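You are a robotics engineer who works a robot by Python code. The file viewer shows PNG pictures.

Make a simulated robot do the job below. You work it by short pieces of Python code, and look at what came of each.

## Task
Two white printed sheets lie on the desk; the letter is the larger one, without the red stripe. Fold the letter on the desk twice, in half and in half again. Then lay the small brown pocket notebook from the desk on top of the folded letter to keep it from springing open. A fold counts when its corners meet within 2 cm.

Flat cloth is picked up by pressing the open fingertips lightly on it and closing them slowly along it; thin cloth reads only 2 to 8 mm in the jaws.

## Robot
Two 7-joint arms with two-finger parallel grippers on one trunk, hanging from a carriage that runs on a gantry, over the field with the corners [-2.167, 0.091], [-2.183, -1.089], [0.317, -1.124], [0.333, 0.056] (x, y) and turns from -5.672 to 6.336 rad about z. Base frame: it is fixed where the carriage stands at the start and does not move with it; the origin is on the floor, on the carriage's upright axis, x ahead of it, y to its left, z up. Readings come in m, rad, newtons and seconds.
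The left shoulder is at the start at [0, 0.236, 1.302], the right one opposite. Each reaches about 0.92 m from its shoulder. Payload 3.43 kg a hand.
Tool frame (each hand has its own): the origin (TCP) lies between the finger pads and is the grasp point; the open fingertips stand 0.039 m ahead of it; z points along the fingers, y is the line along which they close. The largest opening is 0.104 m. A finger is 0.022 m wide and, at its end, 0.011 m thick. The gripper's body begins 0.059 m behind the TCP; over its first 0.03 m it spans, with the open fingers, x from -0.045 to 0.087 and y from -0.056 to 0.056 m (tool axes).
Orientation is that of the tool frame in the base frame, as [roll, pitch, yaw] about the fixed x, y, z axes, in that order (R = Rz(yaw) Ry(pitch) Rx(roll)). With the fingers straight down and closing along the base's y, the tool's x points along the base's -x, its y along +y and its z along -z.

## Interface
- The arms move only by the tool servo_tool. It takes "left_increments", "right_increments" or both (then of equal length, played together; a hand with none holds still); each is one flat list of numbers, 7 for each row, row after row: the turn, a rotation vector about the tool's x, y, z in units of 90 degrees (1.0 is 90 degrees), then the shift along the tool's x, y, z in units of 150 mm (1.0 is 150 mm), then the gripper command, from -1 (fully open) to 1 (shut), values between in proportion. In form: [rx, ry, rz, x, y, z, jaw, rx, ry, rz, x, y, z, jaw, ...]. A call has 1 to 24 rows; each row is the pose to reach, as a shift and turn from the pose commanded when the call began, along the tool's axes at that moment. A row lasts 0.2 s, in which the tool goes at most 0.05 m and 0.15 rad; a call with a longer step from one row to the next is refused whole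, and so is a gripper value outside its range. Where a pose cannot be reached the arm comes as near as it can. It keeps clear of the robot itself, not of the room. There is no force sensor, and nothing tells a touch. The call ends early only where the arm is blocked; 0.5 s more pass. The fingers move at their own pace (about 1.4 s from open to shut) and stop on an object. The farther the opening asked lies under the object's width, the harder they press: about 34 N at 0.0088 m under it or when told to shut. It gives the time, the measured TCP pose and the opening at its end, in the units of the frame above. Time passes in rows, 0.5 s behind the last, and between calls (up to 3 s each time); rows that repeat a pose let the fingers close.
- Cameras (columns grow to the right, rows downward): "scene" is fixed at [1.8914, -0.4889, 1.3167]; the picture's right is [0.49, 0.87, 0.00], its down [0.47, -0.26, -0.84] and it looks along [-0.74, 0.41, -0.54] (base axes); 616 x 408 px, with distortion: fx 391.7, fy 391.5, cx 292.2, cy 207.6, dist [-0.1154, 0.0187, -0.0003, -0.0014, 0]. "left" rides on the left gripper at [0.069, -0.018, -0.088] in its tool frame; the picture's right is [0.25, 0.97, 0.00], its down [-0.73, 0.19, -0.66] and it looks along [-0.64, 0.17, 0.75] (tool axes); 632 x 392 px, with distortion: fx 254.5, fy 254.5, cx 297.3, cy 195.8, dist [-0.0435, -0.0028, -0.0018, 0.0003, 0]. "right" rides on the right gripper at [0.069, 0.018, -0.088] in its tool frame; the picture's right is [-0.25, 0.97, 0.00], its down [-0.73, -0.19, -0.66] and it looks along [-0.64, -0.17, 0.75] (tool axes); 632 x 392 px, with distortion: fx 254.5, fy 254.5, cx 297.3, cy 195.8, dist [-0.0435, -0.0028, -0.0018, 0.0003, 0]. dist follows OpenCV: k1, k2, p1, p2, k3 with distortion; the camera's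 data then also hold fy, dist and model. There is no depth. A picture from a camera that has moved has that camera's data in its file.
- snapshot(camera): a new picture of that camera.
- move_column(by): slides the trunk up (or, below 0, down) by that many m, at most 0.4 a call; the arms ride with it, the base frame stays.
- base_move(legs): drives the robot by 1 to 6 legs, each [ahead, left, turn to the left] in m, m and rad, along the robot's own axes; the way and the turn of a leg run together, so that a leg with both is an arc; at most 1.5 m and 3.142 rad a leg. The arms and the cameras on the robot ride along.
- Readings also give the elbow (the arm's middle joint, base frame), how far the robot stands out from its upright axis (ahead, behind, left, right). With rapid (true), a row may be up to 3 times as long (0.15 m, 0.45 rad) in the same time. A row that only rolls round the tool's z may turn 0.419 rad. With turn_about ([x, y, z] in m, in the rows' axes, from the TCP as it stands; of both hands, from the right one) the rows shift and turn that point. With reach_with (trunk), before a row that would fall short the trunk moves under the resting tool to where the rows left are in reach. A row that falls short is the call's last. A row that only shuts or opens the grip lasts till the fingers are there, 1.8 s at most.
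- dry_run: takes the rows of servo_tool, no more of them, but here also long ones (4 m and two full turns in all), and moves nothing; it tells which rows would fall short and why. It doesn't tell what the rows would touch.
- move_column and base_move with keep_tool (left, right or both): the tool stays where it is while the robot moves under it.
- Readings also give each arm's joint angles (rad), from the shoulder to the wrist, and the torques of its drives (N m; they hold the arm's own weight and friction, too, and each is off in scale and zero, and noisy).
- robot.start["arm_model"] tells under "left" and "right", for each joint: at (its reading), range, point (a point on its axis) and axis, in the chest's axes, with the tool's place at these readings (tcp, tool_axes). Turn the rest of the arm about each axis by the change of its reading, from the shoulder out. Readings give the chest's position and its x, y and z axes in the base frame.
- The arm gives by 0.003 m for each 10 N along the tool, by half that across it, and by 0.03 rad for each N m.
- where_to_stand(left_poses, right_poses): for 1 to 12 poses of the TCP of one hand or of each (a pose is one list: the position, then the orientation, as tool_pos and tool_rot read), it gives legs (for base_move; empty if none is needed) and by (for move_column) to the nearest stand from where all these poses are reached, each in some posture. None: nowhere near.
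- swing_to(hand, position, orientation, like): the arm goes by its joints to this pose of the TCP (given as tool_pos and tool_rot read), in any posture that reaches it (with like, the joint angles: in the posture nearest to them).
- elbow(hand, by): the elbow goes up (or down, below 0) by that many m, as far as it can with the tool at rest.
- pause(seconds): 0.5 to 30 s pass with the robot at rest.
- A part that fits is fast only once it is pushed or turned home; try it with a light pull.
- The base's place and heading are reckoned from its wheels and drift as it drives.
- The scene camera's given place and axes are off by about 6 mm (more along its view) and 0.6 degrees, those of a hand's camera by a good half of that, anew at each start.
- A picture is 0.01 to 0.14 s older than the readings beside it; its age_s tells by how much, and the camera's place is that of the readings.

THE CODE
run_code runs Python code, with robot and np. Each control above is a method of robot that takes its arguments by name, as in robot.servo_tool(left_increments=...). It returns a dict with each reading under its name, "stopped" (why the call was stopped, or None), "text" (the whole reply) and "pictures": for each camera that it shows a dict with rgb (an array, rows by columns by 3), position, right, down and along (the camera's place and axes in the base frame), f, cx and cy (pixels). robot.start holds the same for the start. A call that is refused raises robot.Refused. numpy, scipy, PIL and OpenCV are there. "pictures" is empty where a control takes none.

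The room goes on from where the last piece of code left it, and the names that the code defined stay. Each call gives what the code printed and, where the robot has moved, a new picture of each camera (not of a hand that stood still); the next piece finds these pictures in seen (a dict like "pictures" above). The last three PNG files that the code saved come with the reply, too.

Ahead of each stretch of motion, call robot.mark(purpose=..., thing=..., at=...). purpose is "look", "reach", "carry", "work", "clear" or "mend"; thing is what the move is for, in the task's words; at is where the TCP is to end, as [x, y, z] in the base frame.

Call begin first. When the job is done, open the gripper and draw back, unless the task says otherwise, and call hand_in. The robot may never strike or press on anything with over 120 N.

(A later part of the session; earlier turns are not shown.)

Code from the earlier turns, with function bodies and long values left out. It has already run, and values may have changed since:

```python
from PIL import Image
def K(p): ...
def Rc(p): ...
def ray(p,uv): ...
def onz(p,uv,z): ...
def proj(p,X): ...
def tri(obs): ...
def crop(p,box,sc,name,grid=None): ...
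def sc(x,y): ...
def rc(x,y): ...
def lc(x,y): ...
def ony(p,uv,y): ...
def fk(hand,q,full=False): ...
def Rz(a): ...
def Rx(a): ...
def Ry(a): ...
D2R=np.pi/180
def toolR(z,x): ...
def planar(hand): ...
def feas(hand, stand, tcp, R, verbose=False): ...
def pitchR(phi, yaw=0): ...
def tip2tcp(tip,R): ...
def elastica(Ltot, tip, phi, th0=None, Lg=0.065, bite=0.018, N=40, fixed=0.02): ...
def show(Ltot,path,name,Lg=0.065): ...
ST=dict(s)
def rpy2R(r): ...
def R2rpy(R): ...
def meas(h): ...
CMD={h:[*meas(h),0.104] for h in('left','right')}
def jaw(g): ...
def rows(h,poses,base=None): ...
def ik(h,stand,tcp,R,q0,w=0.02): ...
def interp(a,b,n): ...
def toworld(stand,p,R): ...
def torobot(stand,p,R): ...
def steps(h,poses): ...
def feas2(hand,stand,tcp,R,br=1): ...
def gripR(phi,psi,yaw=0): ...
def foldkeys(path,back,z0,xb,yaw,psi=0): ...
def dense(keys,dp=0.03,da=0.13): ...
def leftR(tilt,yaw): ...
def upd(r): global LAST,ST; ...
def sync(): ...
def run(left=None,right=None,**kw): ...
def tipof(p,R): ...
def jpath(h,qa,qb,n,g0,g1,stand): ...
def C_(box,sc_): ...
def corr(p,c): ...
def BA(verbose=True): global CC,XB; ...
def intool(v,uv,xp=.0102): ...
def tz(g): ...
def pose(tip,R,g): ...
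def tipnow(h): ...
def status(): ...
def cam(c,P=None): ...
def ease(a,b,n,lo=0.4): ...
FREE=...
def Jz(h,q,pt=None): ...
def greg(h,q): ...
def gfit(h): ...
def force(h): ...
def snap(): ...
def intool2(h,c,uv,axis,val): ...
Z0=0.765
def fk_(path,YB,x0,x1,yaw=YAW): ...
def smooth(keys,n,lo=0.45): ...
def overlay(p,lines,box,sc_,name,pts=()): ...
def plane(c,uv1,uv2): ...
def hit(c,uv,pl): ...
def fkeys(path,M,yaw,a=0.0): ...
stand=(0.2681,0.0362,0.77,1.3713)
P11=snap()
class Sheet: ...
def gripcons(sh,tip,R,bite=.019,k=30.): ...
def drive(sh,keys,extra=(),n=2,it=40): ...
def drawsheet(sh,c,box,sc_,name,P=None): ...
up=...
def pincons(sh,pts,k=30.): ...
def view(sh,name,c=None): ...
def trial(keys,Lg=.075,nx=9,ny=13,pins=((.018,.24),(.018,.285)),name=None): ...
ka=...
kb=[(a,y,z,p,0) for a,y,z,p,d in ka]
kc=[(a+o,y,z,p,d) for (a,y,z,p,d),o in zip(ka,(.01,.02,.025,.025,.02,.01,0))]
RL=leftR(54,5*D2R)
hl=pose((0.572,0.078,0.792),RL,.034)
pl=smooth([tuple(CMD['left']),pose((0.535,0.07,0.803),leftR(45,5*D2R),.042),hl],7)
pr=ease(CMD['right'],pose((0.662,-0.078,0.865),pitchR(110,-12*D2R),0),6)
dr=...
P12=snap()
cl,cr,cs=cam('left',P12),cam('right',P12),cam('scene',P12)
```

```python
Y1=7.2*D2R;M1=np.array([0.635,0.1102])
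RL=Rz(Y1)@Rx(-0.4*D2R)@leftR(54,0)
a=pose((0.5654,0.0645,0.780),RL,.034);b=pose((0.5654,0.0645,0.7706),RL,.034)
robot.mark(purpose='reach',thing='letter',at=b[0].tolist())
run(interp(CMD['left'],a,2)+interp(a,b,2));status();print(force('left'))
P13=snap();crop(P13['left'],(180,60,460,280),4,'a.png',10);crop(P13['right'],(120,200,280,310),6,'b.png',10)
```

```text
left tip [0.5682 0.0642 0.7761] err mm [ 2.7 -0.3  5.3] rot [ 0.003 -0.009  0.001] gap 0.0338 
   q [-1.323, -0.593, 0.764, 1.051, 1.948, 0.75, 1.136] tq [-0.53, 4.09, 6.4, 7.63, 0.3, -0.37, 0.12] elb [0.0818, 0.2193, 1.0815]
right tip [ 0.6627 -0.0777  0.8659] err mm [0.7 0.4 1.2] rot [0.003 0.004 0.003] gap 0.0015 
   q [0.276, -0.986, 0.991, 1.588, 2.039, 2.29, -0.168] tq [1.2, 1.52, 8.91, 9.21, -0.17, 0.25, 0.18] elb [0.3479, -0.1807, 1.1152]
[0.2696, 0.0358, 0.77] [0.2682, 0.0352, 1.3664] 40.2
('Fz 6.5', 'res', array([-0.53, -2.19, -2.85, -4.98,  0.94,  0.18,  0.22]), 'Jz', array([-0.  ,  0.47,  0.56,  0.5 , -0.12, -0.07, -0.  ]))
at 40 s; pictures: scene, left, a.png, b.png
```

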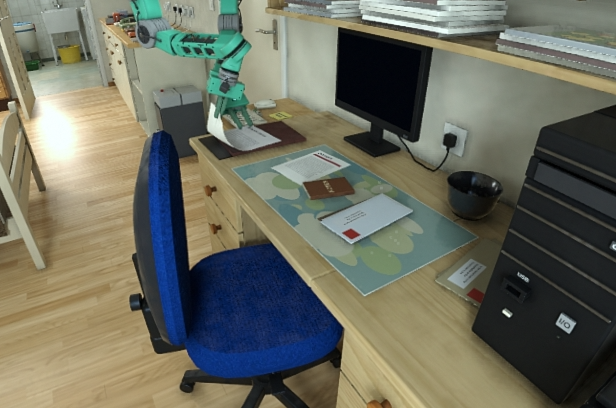

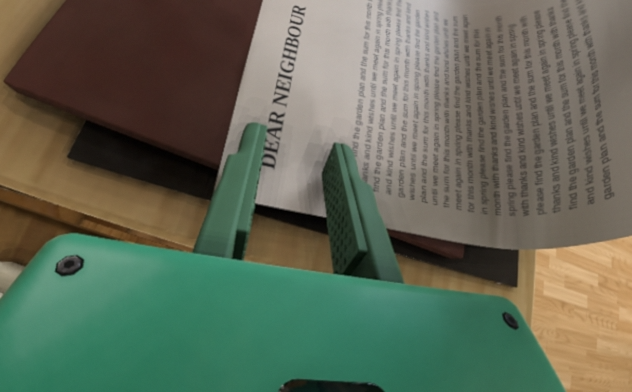

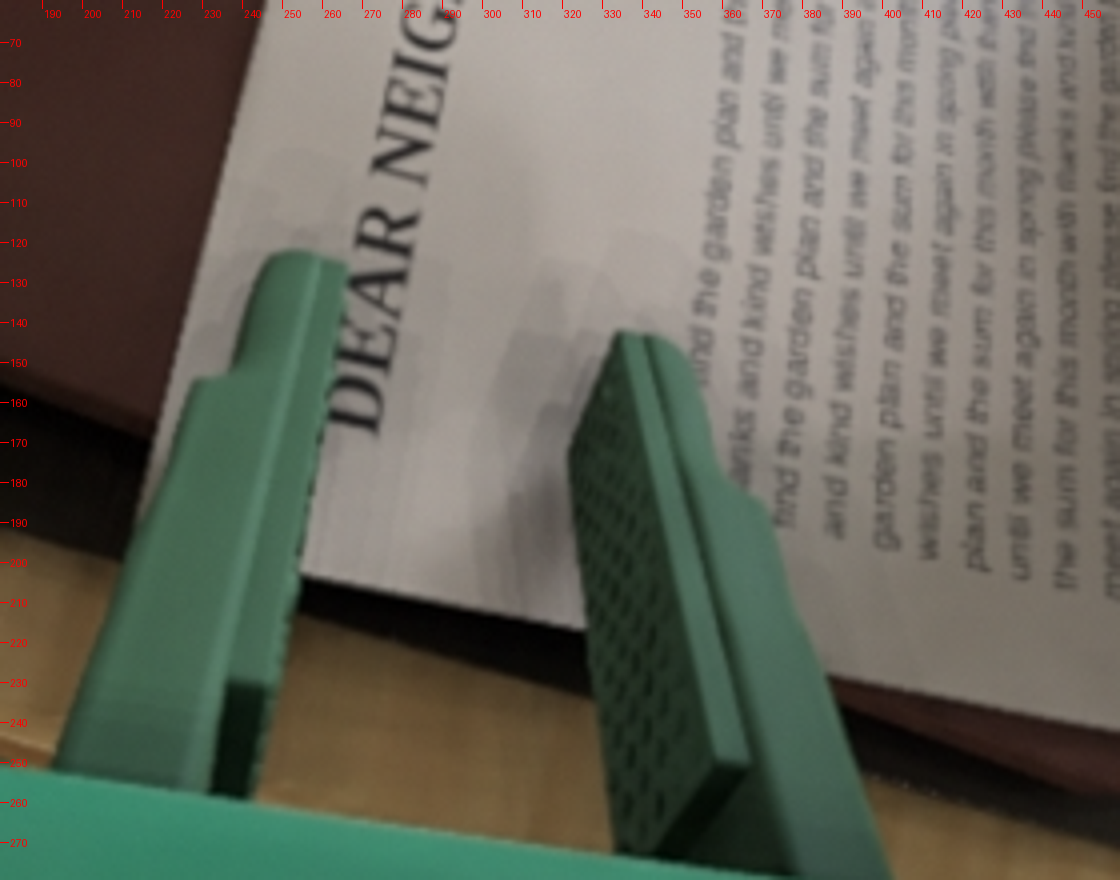

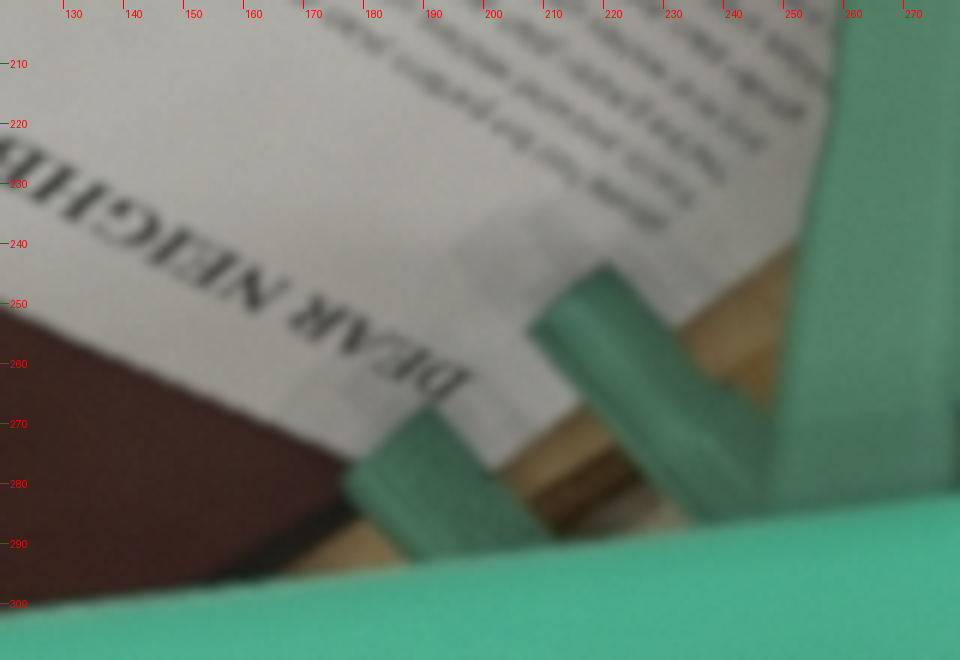

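```python
def fkeys(path,M,yaw):
    return [pose(np.array([M[0],M[1],Z0])+Rz(yaw)@[a,y,z],pitchR(ph,yaw+dy*D2R),0.0) for a,y,z,ph,dy in path]
K1=fkeys([(0.002,-.172,.097,124,-13),(0,-.148,.083,134,-8),(0,-.12,.070,139,-5),(0,-.095,.061,141,-3)],M1,Y1)
Kend=fkeys([(0,-.05,.045,141,0),(0,-.021,.011,141,0)],M1,Y1)
pr=smooth([tuple(CMD['right'])]+K1,10);print(steps('right',pr));dr=robot.dry_run(right_increments=rows('right',pr+Kend))['text'];print(dr)
assert dr.startswith('every')
robot.mark(purpose='work',thing='letter',at=Kend[-1][0].tolist())
run(None,pr);status()
P14=snap();crop(P14['scene'],(195,75,325,165),10,'b.png',10);Image.fromarray(P14['left']['rgb']).resize((1264,784),Image.BICUBIC).save('a.png');crop(P14['right'],(0,0,400,310),3,'c.png',20)
```

```text
(np.float64(0.0202), 0.0843)
every row is in reach
left tip [0.5686 0.0638 0.7762] err mm [ 3.  -0.7  5.3] rot [ 0.002 -0.012 -0.001] gap 0.0338 
   q [-1.323, -0.585, 0.752, 1.047, 1.941, 0.747, 1.147] tq [-0.19, 3.74, 6.16, 7.34, 0.3, -0.15, 0.06] elb [0.0788, 0.2191, 1.0794]
right tip [0.6467 0.0163 0.8268] err mm [-0.3  0.5  1. ] rot [ 0.002 -0.002  0.002] gap 0.0015 
   q [-0.255, -0.545, 1.122, 0.716, 1.454, 2.717, -0.26] tq [1.72, 7.41, 10.82, 8.53, -0.37, -0.01, 0.16] elb [0.4528, -0.105, 1.1149]
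[0.2696, 0.0358, 0.77] [0.2693, 0.0358, 1.369] 42.9
at 43 s; pictures: scene, right, b.png, a.png, c.png
```

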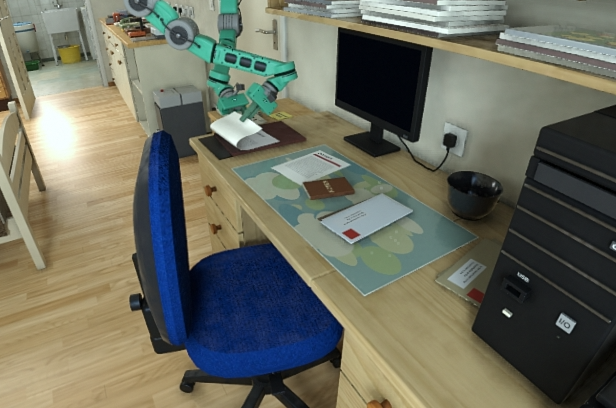

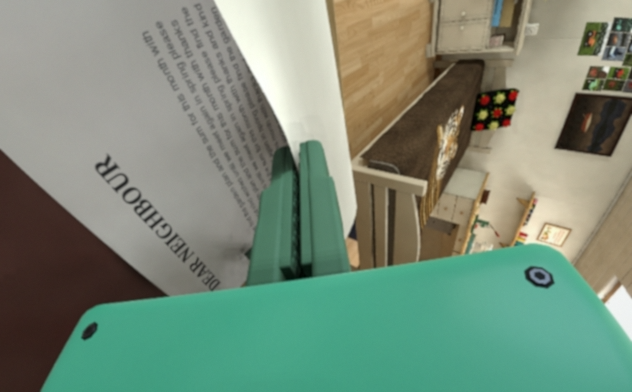

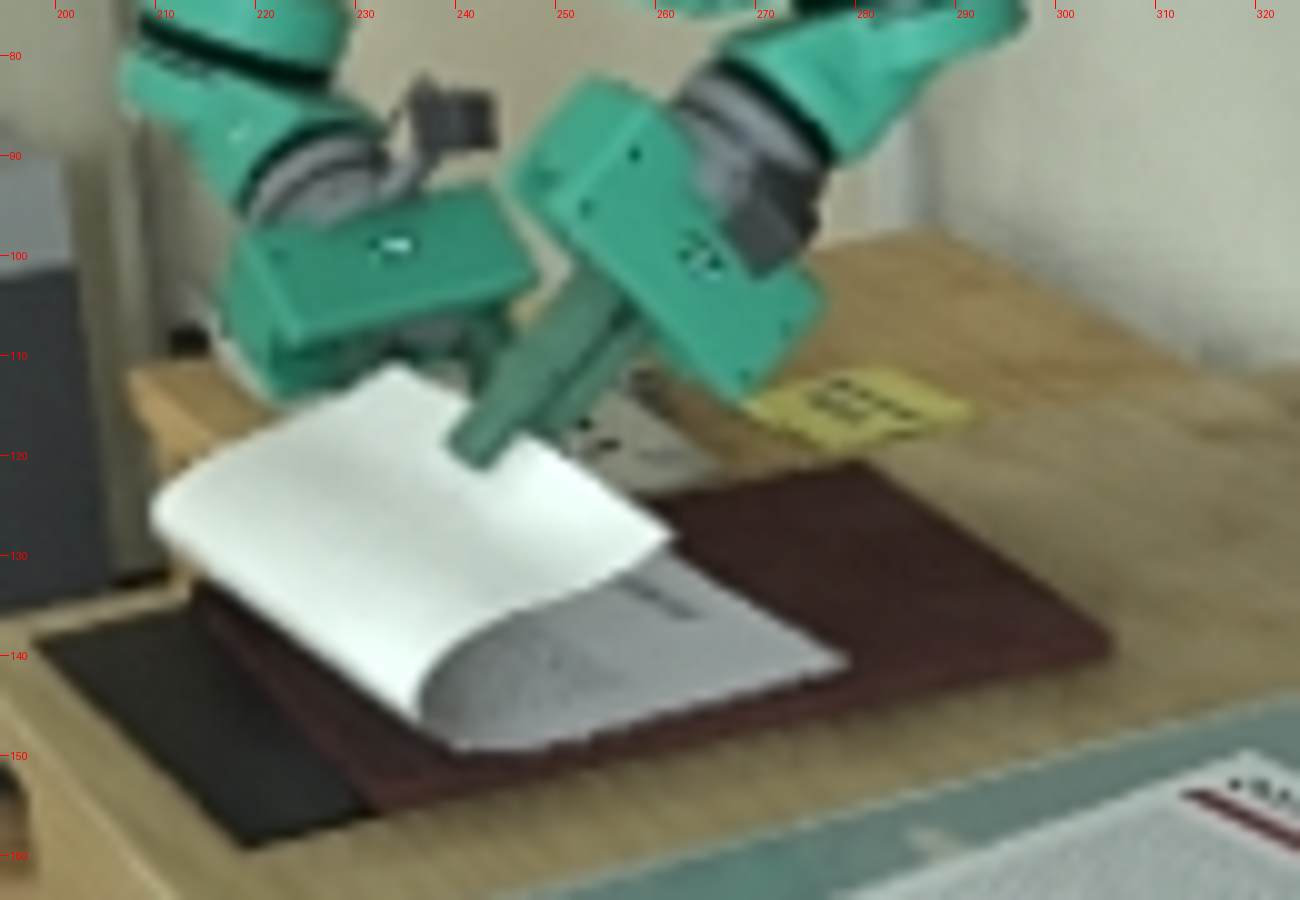

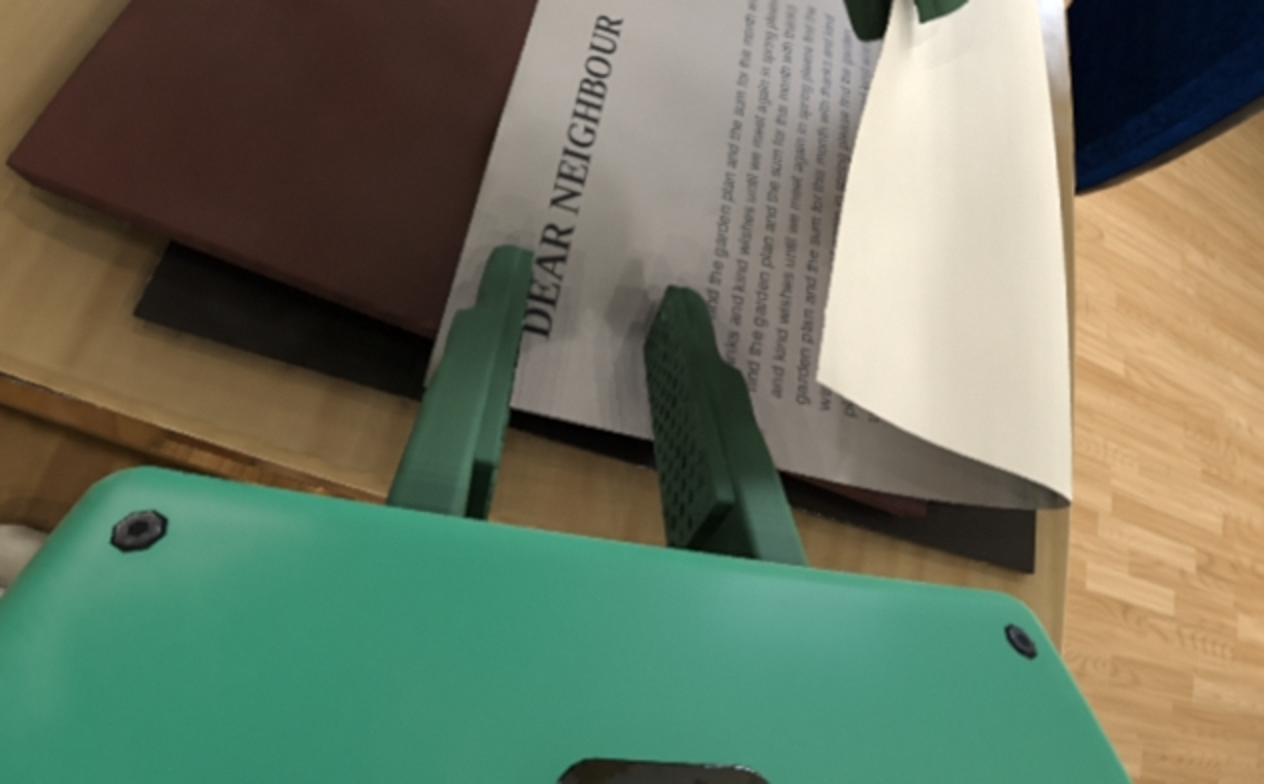

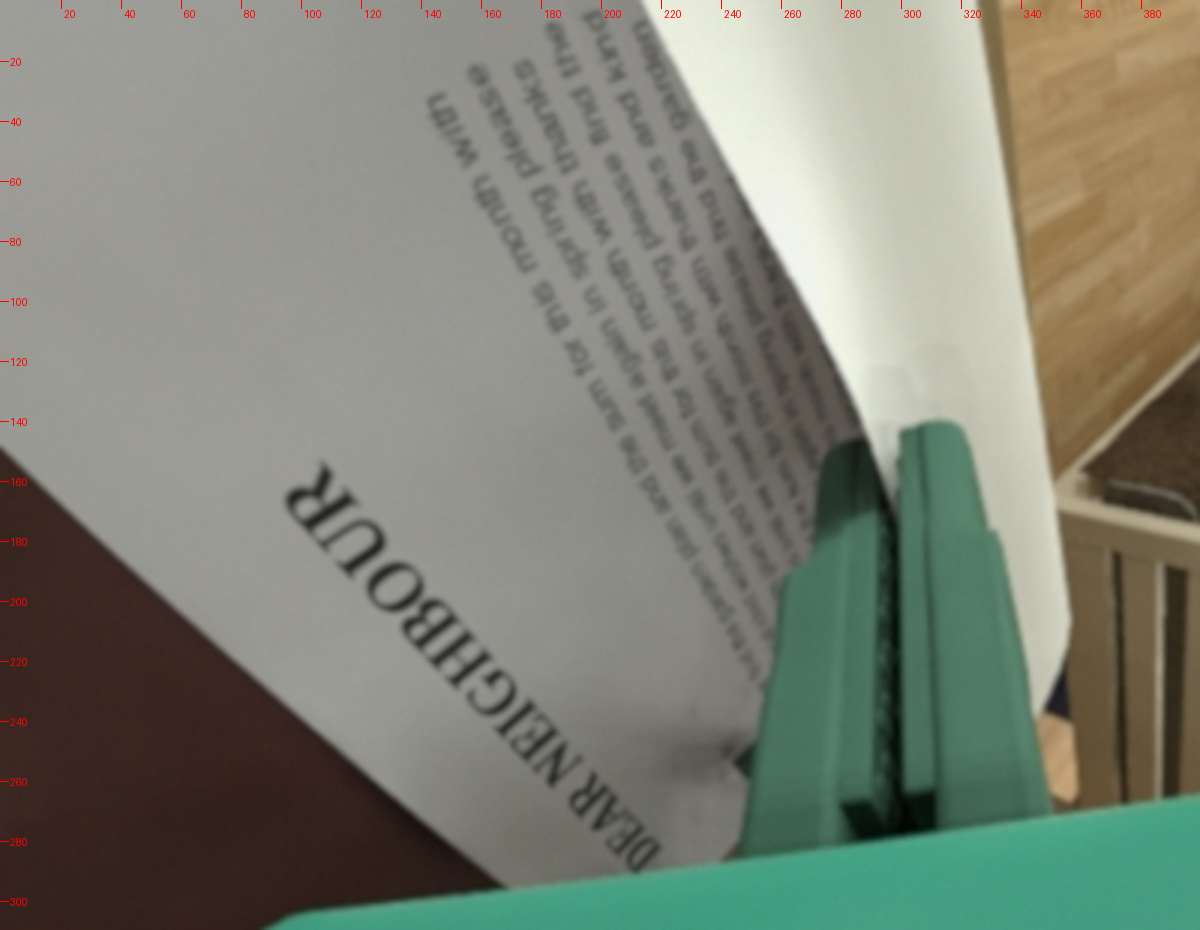

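```python
cl,cr,cs=cam('left',P14),cam('right',P14),cam('scene',P14)
def loc(X,M=None,Y=None):
    M=M1 if M is None else M;Y=Y1 if Y is None else Y
    return np.round((Rz(-Y)@(np.array(X)-[M[0],M[1],Z0]))*1e3,1)
A=tri([(cl,(409,190)),(cs,(234,110.5))]);print('A',A,loc(A[0]))
print('back edge R',[loc(onz(cr,uv,.7645)) for uv in[(0,149),(80,222),(169,295)]])
print('back edge L',[loc(onz(cl,uv,.7645)) for uv in[(217,172),(243,80),(268,0)]])
print('left edge',[loc(onz(cl,uv,.7645)) for uv in[(256,203),(326,217),(400,235)]])
print('C',loc(onz(cs,(279.5,140.5),.7645)))
p,R=meas('right');G=p+R@[0,0,.001];print('G',loc(G))
o,d=ray(cs,(262,128.2));ts=np.linspace(1.1,1.7,1200);X=o+ts[:,None]*d;f=np.linalg.norm(X-G,axis=1)-.104;i=np.where(np.diff(np.sign(f)))[0];print('D',[loc(X[j]) for j in i])
print('loop left',loc(tri([(cl,(535,251)),(cs,(209.7,126))])[0]))
print('left tips',[loc(meas('left')[0]+meas('left')[1]@[x,y,tz(.034)]) for x in(-.011,.011) for y in(-.028,.028)])
```

```text
A (array([0.5391, 0.0316, 0.8319]), [0.0004, 0.0004]) [-105.   -65.9   66.9]
back edge R [array([60.2, -7.6, -0.5]), array([18.5, -5.6, -0.5]), array([-54.5,  -2.9,  -0.5])]
back edge L [array([-91.8,   0.4,  -0.5]), array([-33.7,  -1.6,  -0.5]), array([31.3, -4.8, -0.5])]
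left edge [array([-104.2,  -22.5,   -0.5]), array([-104.8,  -61.6,   -0.5]), array([-107.4, -108.1,   -0.5])]
C [103.6  -6.8  -0.5]
G [  0.5 -80.3  73.5]
D [array([104.2, -77.8,  62.7]), array([-16.8,  -1.6,   7.7])]
loop left [-108.5 -170.7   29.7]
left tips [array([-78. ,  -9.8,   2. ]), array([-78.1, -65.7,   2.3]), array([-65.3,  -9.7,  20. ]), array([-65.3, -65.7,  20.3])]
at 43 s; pictures: none, as the robot has not moved
```

```python
M1=M1+(Rz(Y1)@[0.0005,-0.004,0])[:2];Y1=4.8*D2R
K1=fkeys([(0,-.06,.056,141,0),(0,-.034,.048,141,0),(0,-.023,.033,141,0),(0,-.021,.0085,141,0)],M1,Y1)
pr=smooth([tuple(CMD['right'])]+K1,10);print(steps('right',pr));dr=robot.dry_run(right_increments=rows('right',pr))['text'];print(dr)
assert dr.startswith('every')
FREE.append(('right',ST['right_joint angles'],ST['right_joint torques']))
robot.mark(purpose='work',thing='letter',at=K1[-1][0].tolist())
run(None,pr);status();print(force('right'))
P15=snap();crop(P15['scene'],(195,75,325,165),10,'b.png',10);Image.fromarray(P15['left']['rgb']).resize((1264,784),Image.BICUBIC).save('a.png');crop(P15['right'],(0,0,500,310),2,'c.png',20)
```

```text
(np.float64(0.0126), 0.004)
every row is in reach
left tip [0.5687 0.0637 0.7762] err mm [ 3.1 -0.8  5.3] rot [ 0.001 -0.012 -0.001] gap 0.0338 
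   q [-1.323, -0.565, 0.719, 1.063, 1.941, 0.747, 1.147] tq [-0.47, 3.81, 6.57, 8.41, 0.23, -0.28, 0.05] elb [0.0788, 0.2191, 1.0794]
right tip [0.6393 0.0857 0.776 ] err mm [1.6 0.5 2.7] rot [-0.001 -0.    -0.004] gap 0.0015 
   q [-0.354, -0.106, 0.77, 0.501, 1.686, 2.548, 0.03] tq [0.21, 10.75, 9.79, 6.77, 0.38, -0.08, 0.02] elb [0.4801, -0.0317, 1.1058]
[0.2696, 0.0358, 0.77] [0.2687, 0.0363, 1.3712] 45.2
('Fz 6.5', 'res', array([ 0.21, -0.8 , -1.25, -0.78,  0.72, -0.38, -0.14]), 'Jz', array([ 0.  ,  0.28,  0.3 ,  0.17, -0.09,  0.  ,  0.  ]))
at 45 s; pictures: scene, right, b.png, a.png, c.png
```

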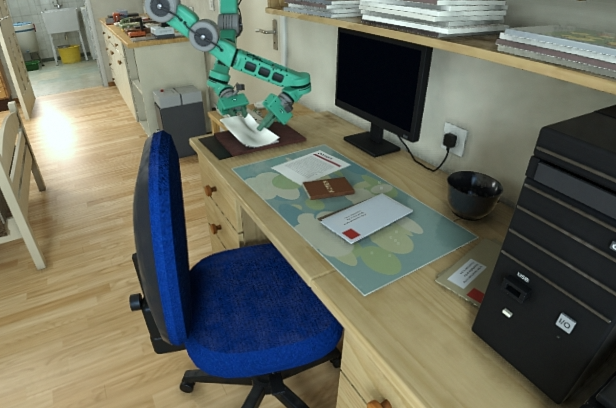

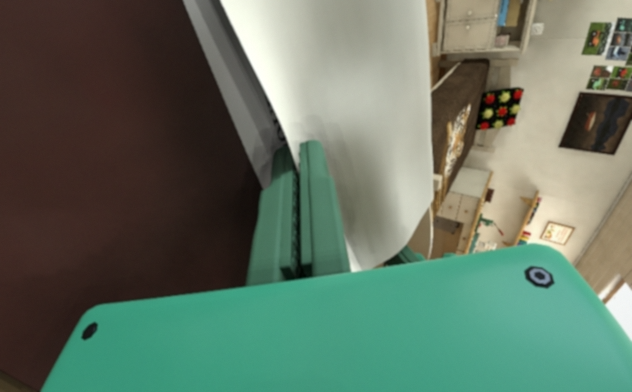

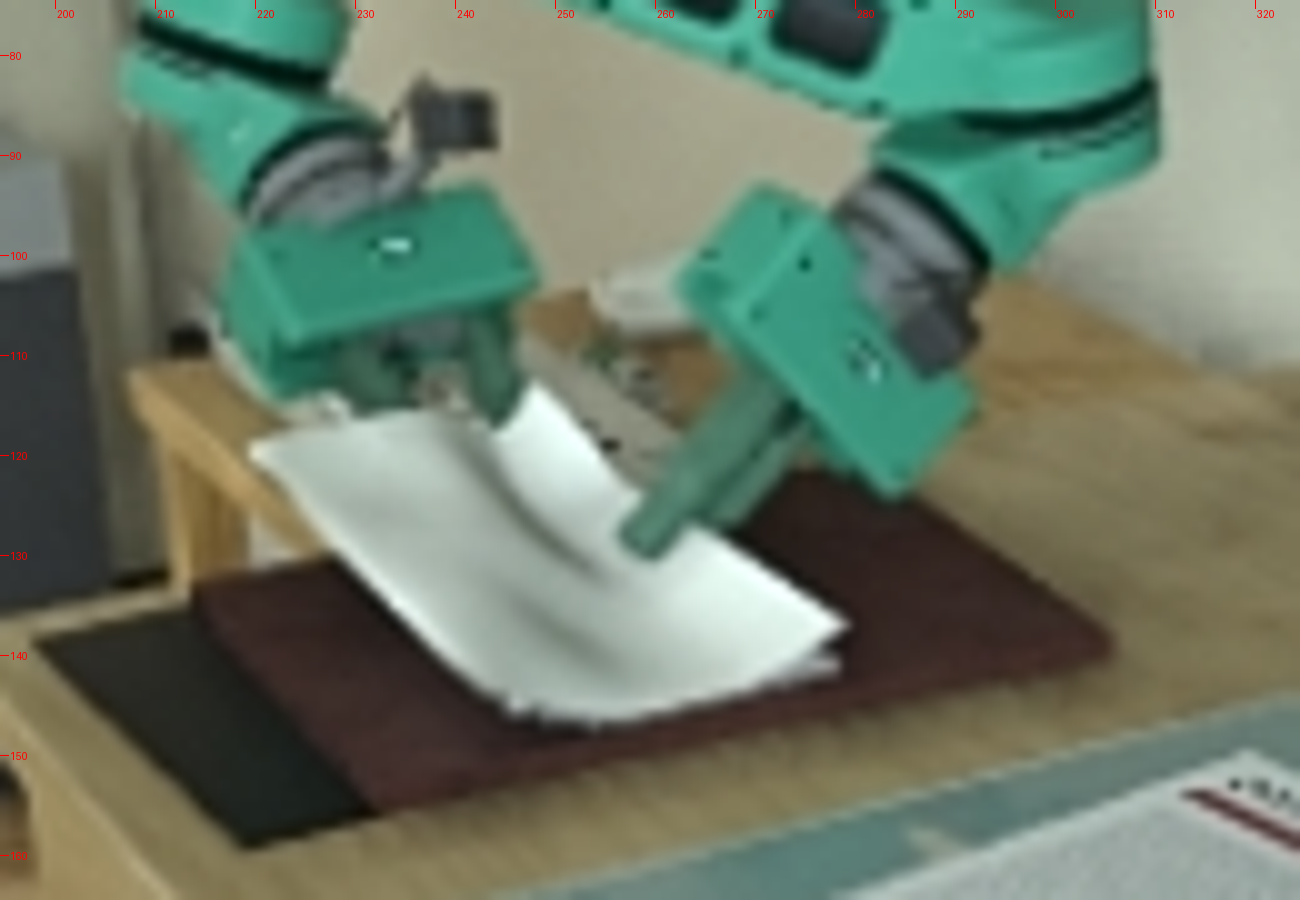

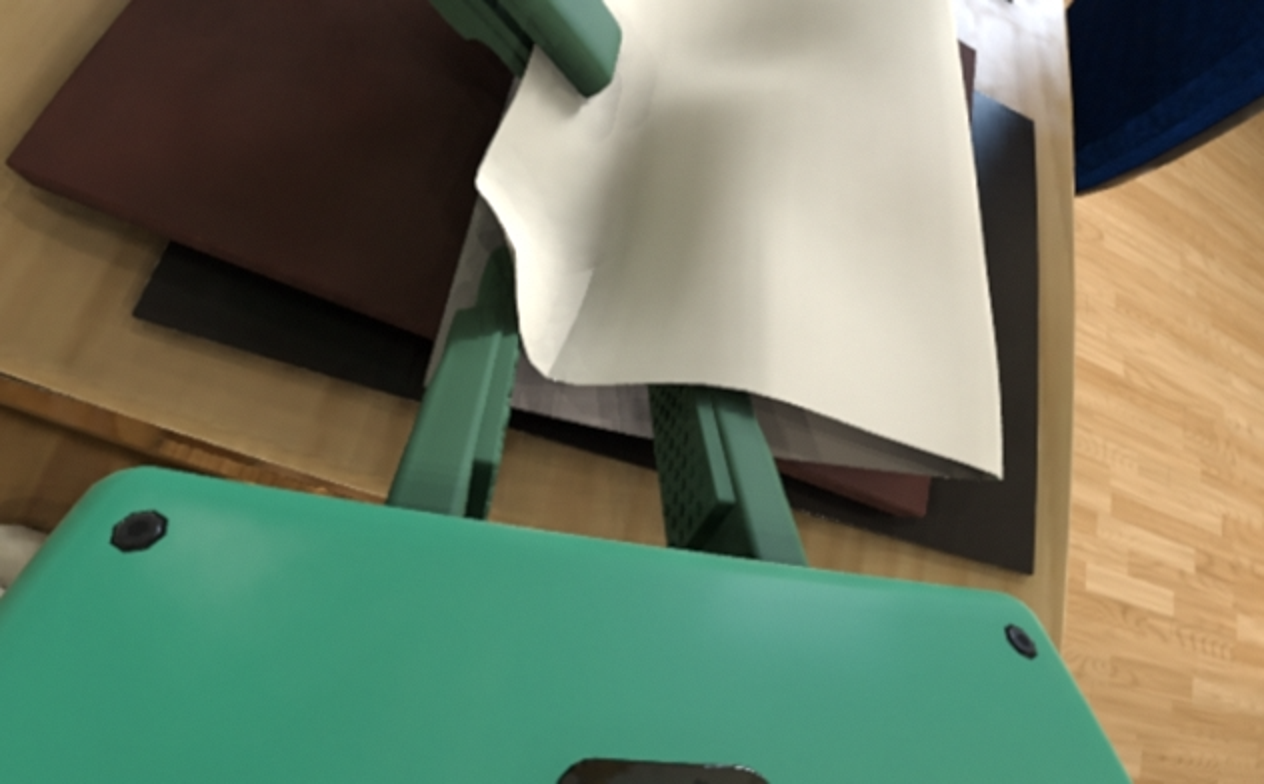

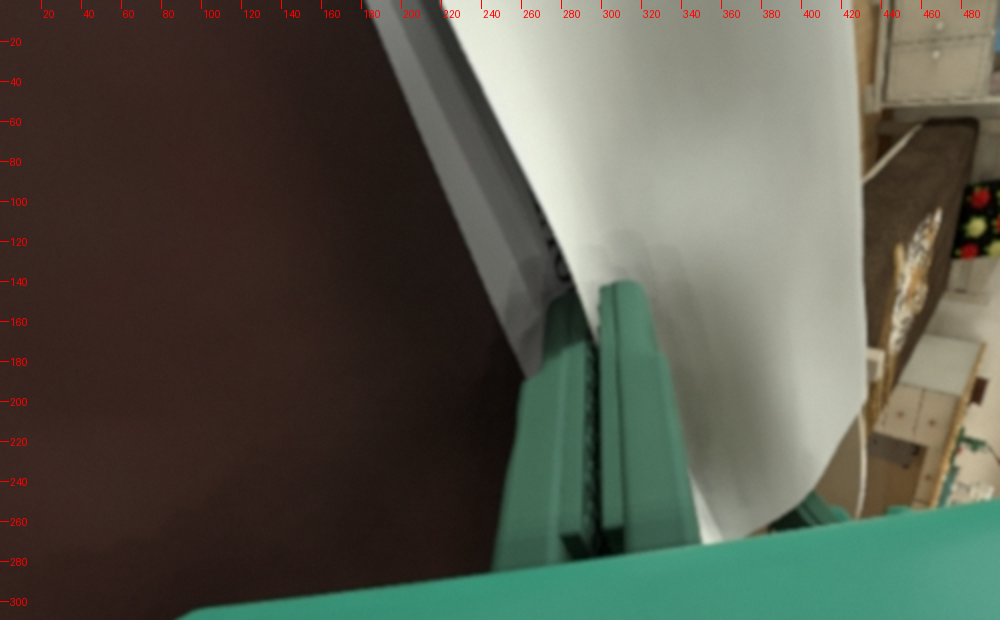

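```python
t0_=np.array([0.5654,0.0645,0.7706]);ah=Rz(Y1)@[1,0,0]
keys=[tuple(CMD['left']),pose(t0_+[0,0,.008]-.002*ah,RL,.034),pose(t0_+[0,0,.011]-.035*ah,RL,.034),pose(t0_+[0,-.005,.03]-.062*ah,leftR(48,Y1),.04),pose(t0_+[0,-.012,.065]-.058*ah,leftR(42,Y1),.045)]
pl=[keys[1]]+smooth(keys[1:],7);print(steps('left',pl));dr=robot.dry_run(left_increments=rows('left',pl))['text'];print(dr)
assert dr.startswith('every')
robot.mark(purpose='clear',thing='letter',at=keys[-1][0].tolist())
run(pl);status();print(force('right'))
P16=snap();crop(P16['scene'],(195,75,325,165),10,'b.png',10);Image.fromarray(P16['left']['rgb']).resize((1264,784),Image.BICUBIC).save('a.png');crop(P16['right'],(0,0,500,310),2,'c.png',20)
```

```text
(np.float64(0.021), 0.0626)
left hand would fall short: row 8 (row 8: the arm would meet the other arm; short by 0.004 m and 0.0 rad; the last pose is in reach with the trunk moved by 0.05 m; with reach_with the robot looks for a place from which the rows are in reach)
Traceback (most recent call last):
  File "code55", line 5, in <module>
    assert dr.startswith('every')
           ~~~~~~~~~~~~~^^^^^^^^^
AssertionError
at 45 s; pictures: scene
```

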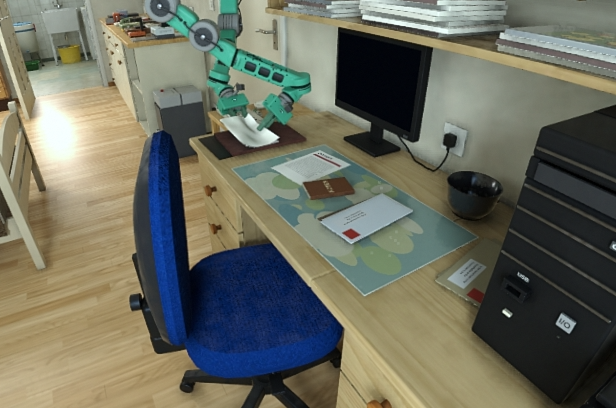

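```python
keys=[tuple(CMD['left']),pose(t0_+[0,0,.008]-.002*ah,RL,.034),pose(t0_+[0,0,.011]-.035*ah,RL,.034),pose(t0_+[0,-.005,.022]-.058*ah,leftR(54,Y1),.04),pose(t0_+[0,-.012,.045]-.060*ah,leftR(54,Y1),.045)]
pl=[keys[1]]+smooth(keys[1:],6);print(steps('left',pl));dr=robot.dry_run(left_increments=rows('left',pl))['text'];print(dr)
assert dr.startswith('every')
robot.mark(purpose='clear',thing='letter',at=keys[-1][0].tolist())
run(pl);status();print(force('right'))
P16=snap();crop(P16['scene'],(195,75,325,165),10,'b.png',10);Image.fromarray(P16['left']['rgb']).resize((1264,784),Image.BICUBIC).save('a.png');crop(P16['right'],(0,0,500,310),2,'c.png',20)
```

```text
(np.float64(0.0193), 0.0277)
every row is in reach
left tip [0.5056 0.048  0.8158] err mm [0.1 0.5 0.2] rot [-0.    -0.001  0.002] gap 0.0446 
   q [-1.471, -0.822, 0.813, 1.297, 1.948, 0.904, 1.082] tq [-0.11, 3.77, 8.93, 12.48, -0.65, -0.6, -0.1] elb [0.039, 0.2594, 1.0997]
right tip [0.6394 0.086  0.7761] err mm [1.7 0.8 2.8] rot [-0.001 -0.    -0.004] gap 0.0015 
   q [-0.354, -0.106, 0.771, 0.503, 1.686, 2.548, 0.03] tq [0.82, 11.23, 10.1, 6.41, 0.29, 0.08, 0.03] elb [0.4801, -0.0317, 1.1058]
[0.2696, 0.0358, 0.77] [0.2687, 0.0362, 1.371] 47.7
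('Fz 5.5', 'res', array([ 0.82, -0.34, -0.96, -1.16,  0.63, -0.22, -0.13]), 'Jz', array([ 0.  ,  0.28,  0.3 ,  0.17, -0.09,  0.  ,  0.  ]))
at 48 s; pictures: scene, left, b.png, a.png, c.png
```

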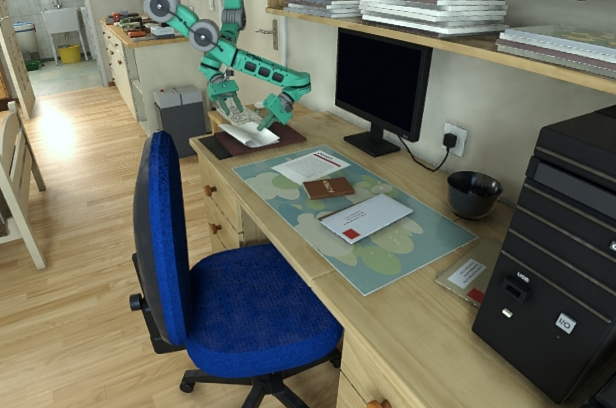

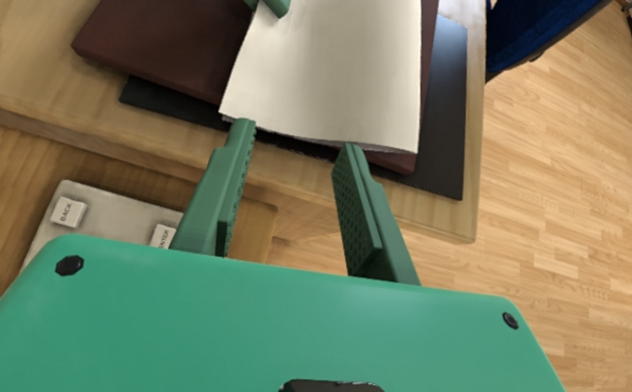

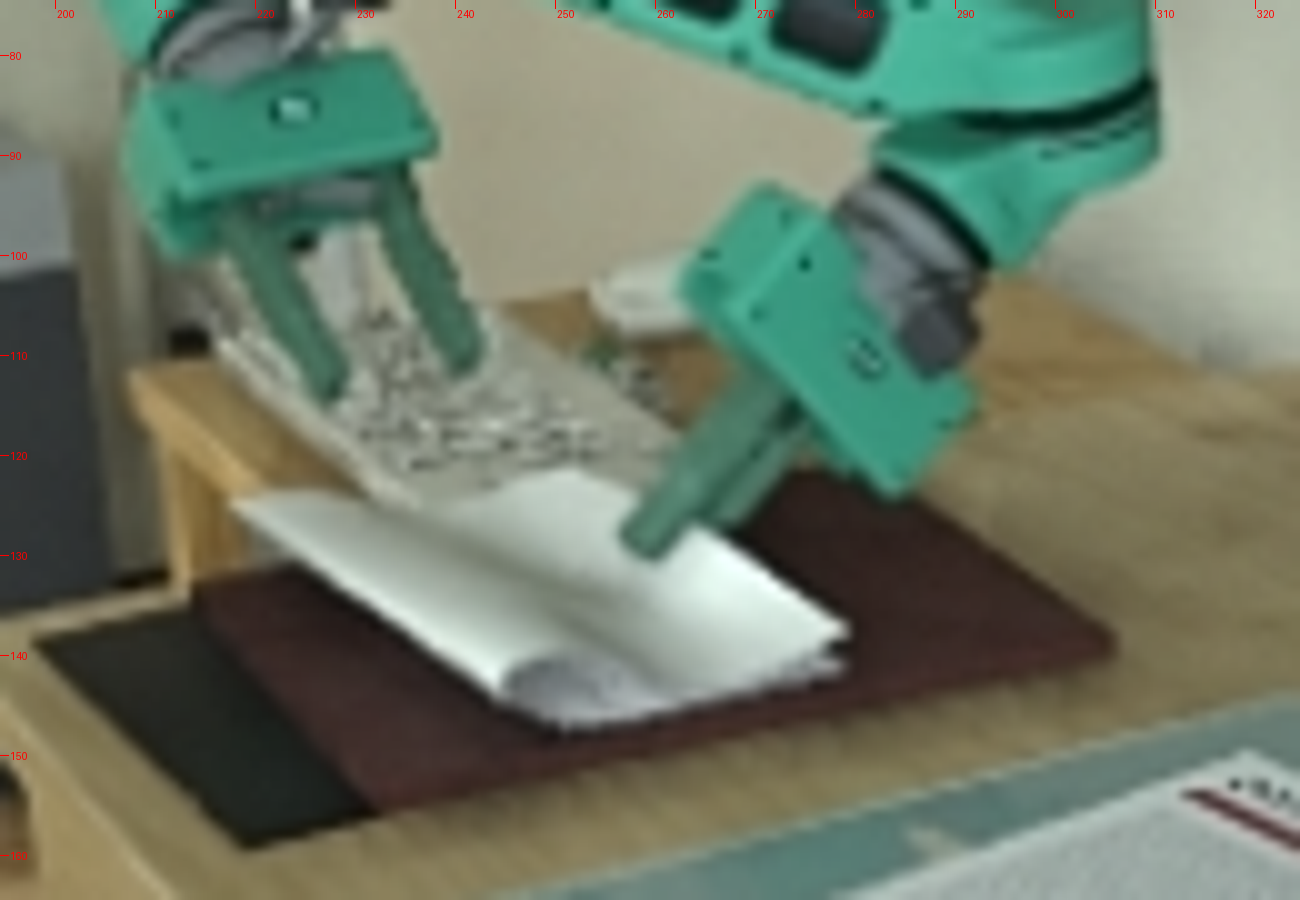

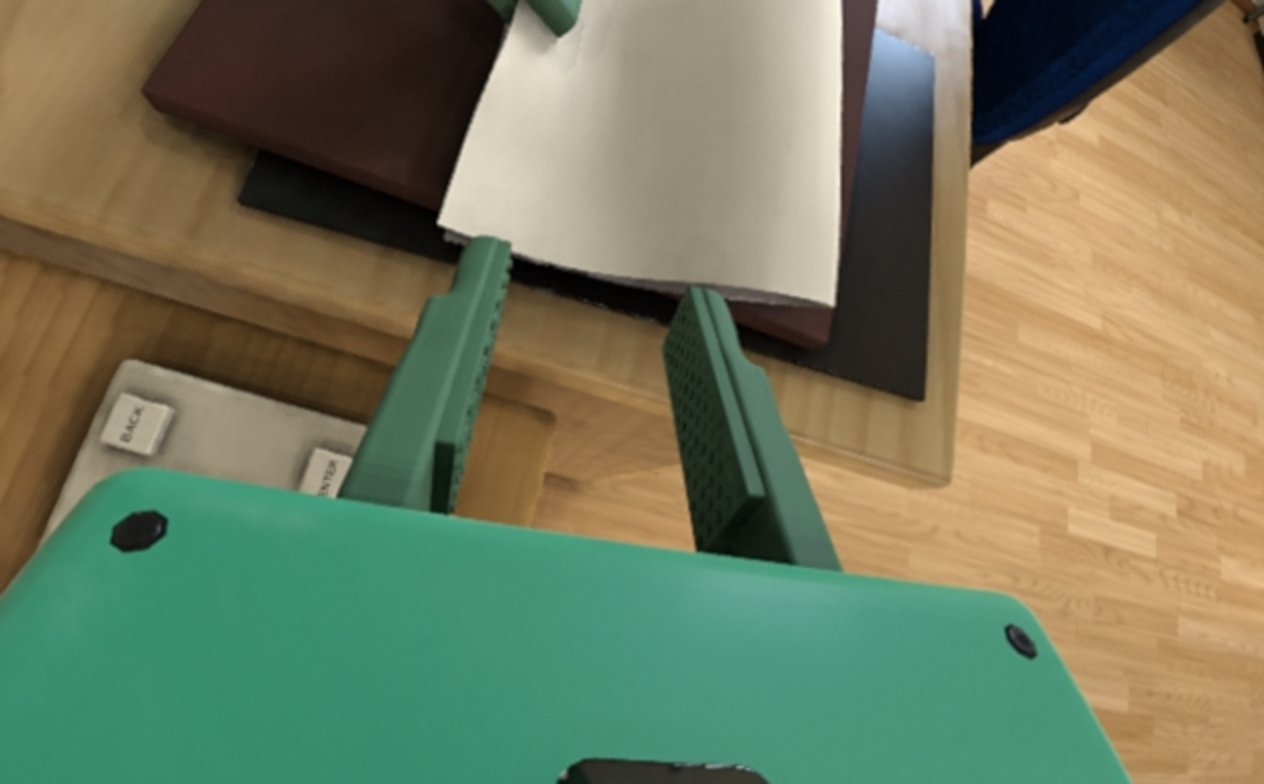

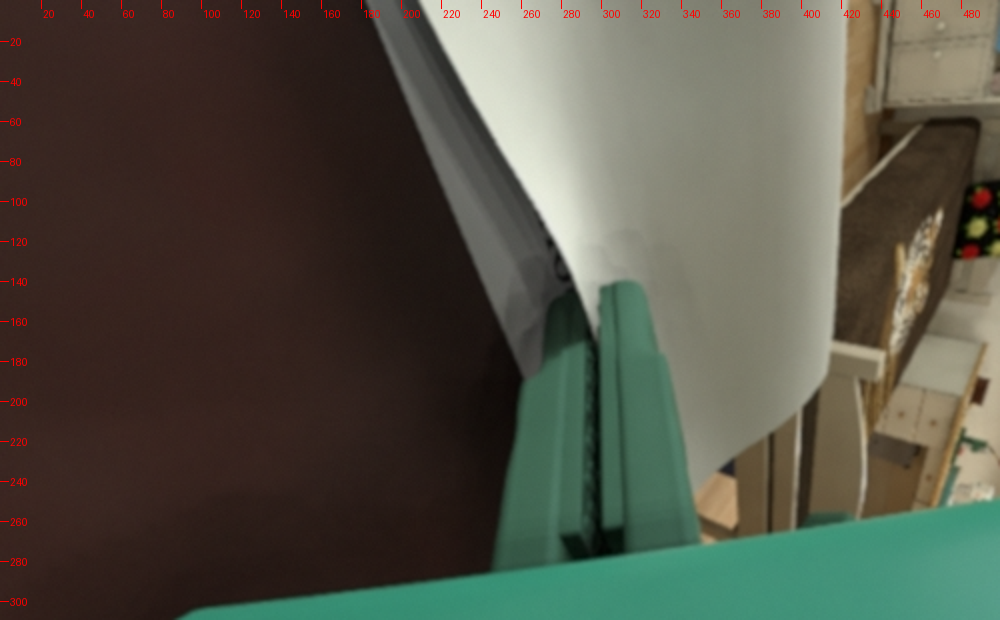

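```python
FREE.append(('left',ST['left_joint angles'],ST['left_joint torques']))
cl,cr,cs=cam('left',P16),cam('right',P16),cam('scene',P16)
print('nose L',loc(tri([(cl,(417.5,153)),(cs,(217.3,124.5))])[0]),'A',loc(tri([(cl,(218.5,111.5)),(cs,(249.5,121.2))])[0]),'B',loc(onz(cl,(222,120),.7645)))
print('back',[loc(onz(cr,uv,.7645)) for uv in[(186,0),(262,188)]],'C',loc(onz(cs,(279.3,141),.7645)))
def W1(a,b,z): return np.array([M1[0],M1[1],0])+Rz(Y1)@[a,b,z]
RL=Rz(Y1)@Rx(0.5*D2R)@leftR(52,0)
keys=[tuple(CMD['left']),pose(W1(-.075,-.095,.812),RL,.06),pose(W1(-.058,-.102,.797),RL,.06),pose(W1(-.056,-.102,.771),RL,.06)]
pl=smooth(keys,10);print(steps('left',pl));dr=robot.dry_run(left_increments=rows('left',pl))['text'];print(dr)
assert dr.startswith('every')
robot.mark(purpose='work',thing='letter',at=keys[-1][0].tolist())
run(pl);status();print(force('left'),force('right'))
P17=snap();crop(P17['scene'],(195,75,325,165),10,'b.png',10);Image.fromarray(P17['left']['rgb']).resize((1264,784),Image.BICUBIC).save('a.png');crop(P17['right'],(0,0,500,310),2,'c.png',20)
```

```text
nose L [-106.6 -137.9   26.2] A [-105.5    1.3   10.8] B [-103.7    3.1   -0.5]
back [array([75.3, -4.6, -0.5]), array([-5.3, -1.4, -0.5])] C [106.5  -1.6  -0.5]
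(np.float64(0.0161), 0.007)
every row is in reach
left tip [ 0.5904 -0.0029  0.7746] err mm [ 1.4 -2.6  3.2] rot [-0.007 -0.014 -0.008] gap 0.0598 
   q [-1.424, -0.393, 0.693, 0.948, 1.977, 0.838, 1.082] tq [-0.26, 4.65, 6.49, 7.79, 0.06, 0.04, -0.21] elb [0.1219, 0.1904, 1.0772]
right tip [0.6397 0.086  0.7761] err mm [1.9 0.8 2.8] rot [-0.001 -0.001 -0.001] gap 0.0015 
   q [-0.356, -0.106, 0.77, 0.503, 1.686, 2.546, 0.03] tq [1.08, 11.25, 10.03, 6.13, 0.21, 0.14, -0.02] elb [0.4801, -0.0317, 1.1058]
[0.2696, 0.0358, 0.77] [0.2688, 0.0362, 1.3711] 50.4
('Fz 7.2', 'res', array([-0.26, -4.17, -3.61, -4.8 ,  0.72,  0.62, -0.11]), 'Jz', array([-0.  ,  0.51,  0.57,  0.49, -0.12, -0.08,  0.  ])) ('Fz 5.1', 'res', array([ 1.08, -0.3 , -1.01, -1.44,  0.55, -0.16, -0.18]), 'Jz', array([ 0.  ,  0.28,  0.3 ,  0.17, -0.09,  0.  ,  0.  ]))
at 51 s; pictures: scene, left, b.png, a.png, c.png
```

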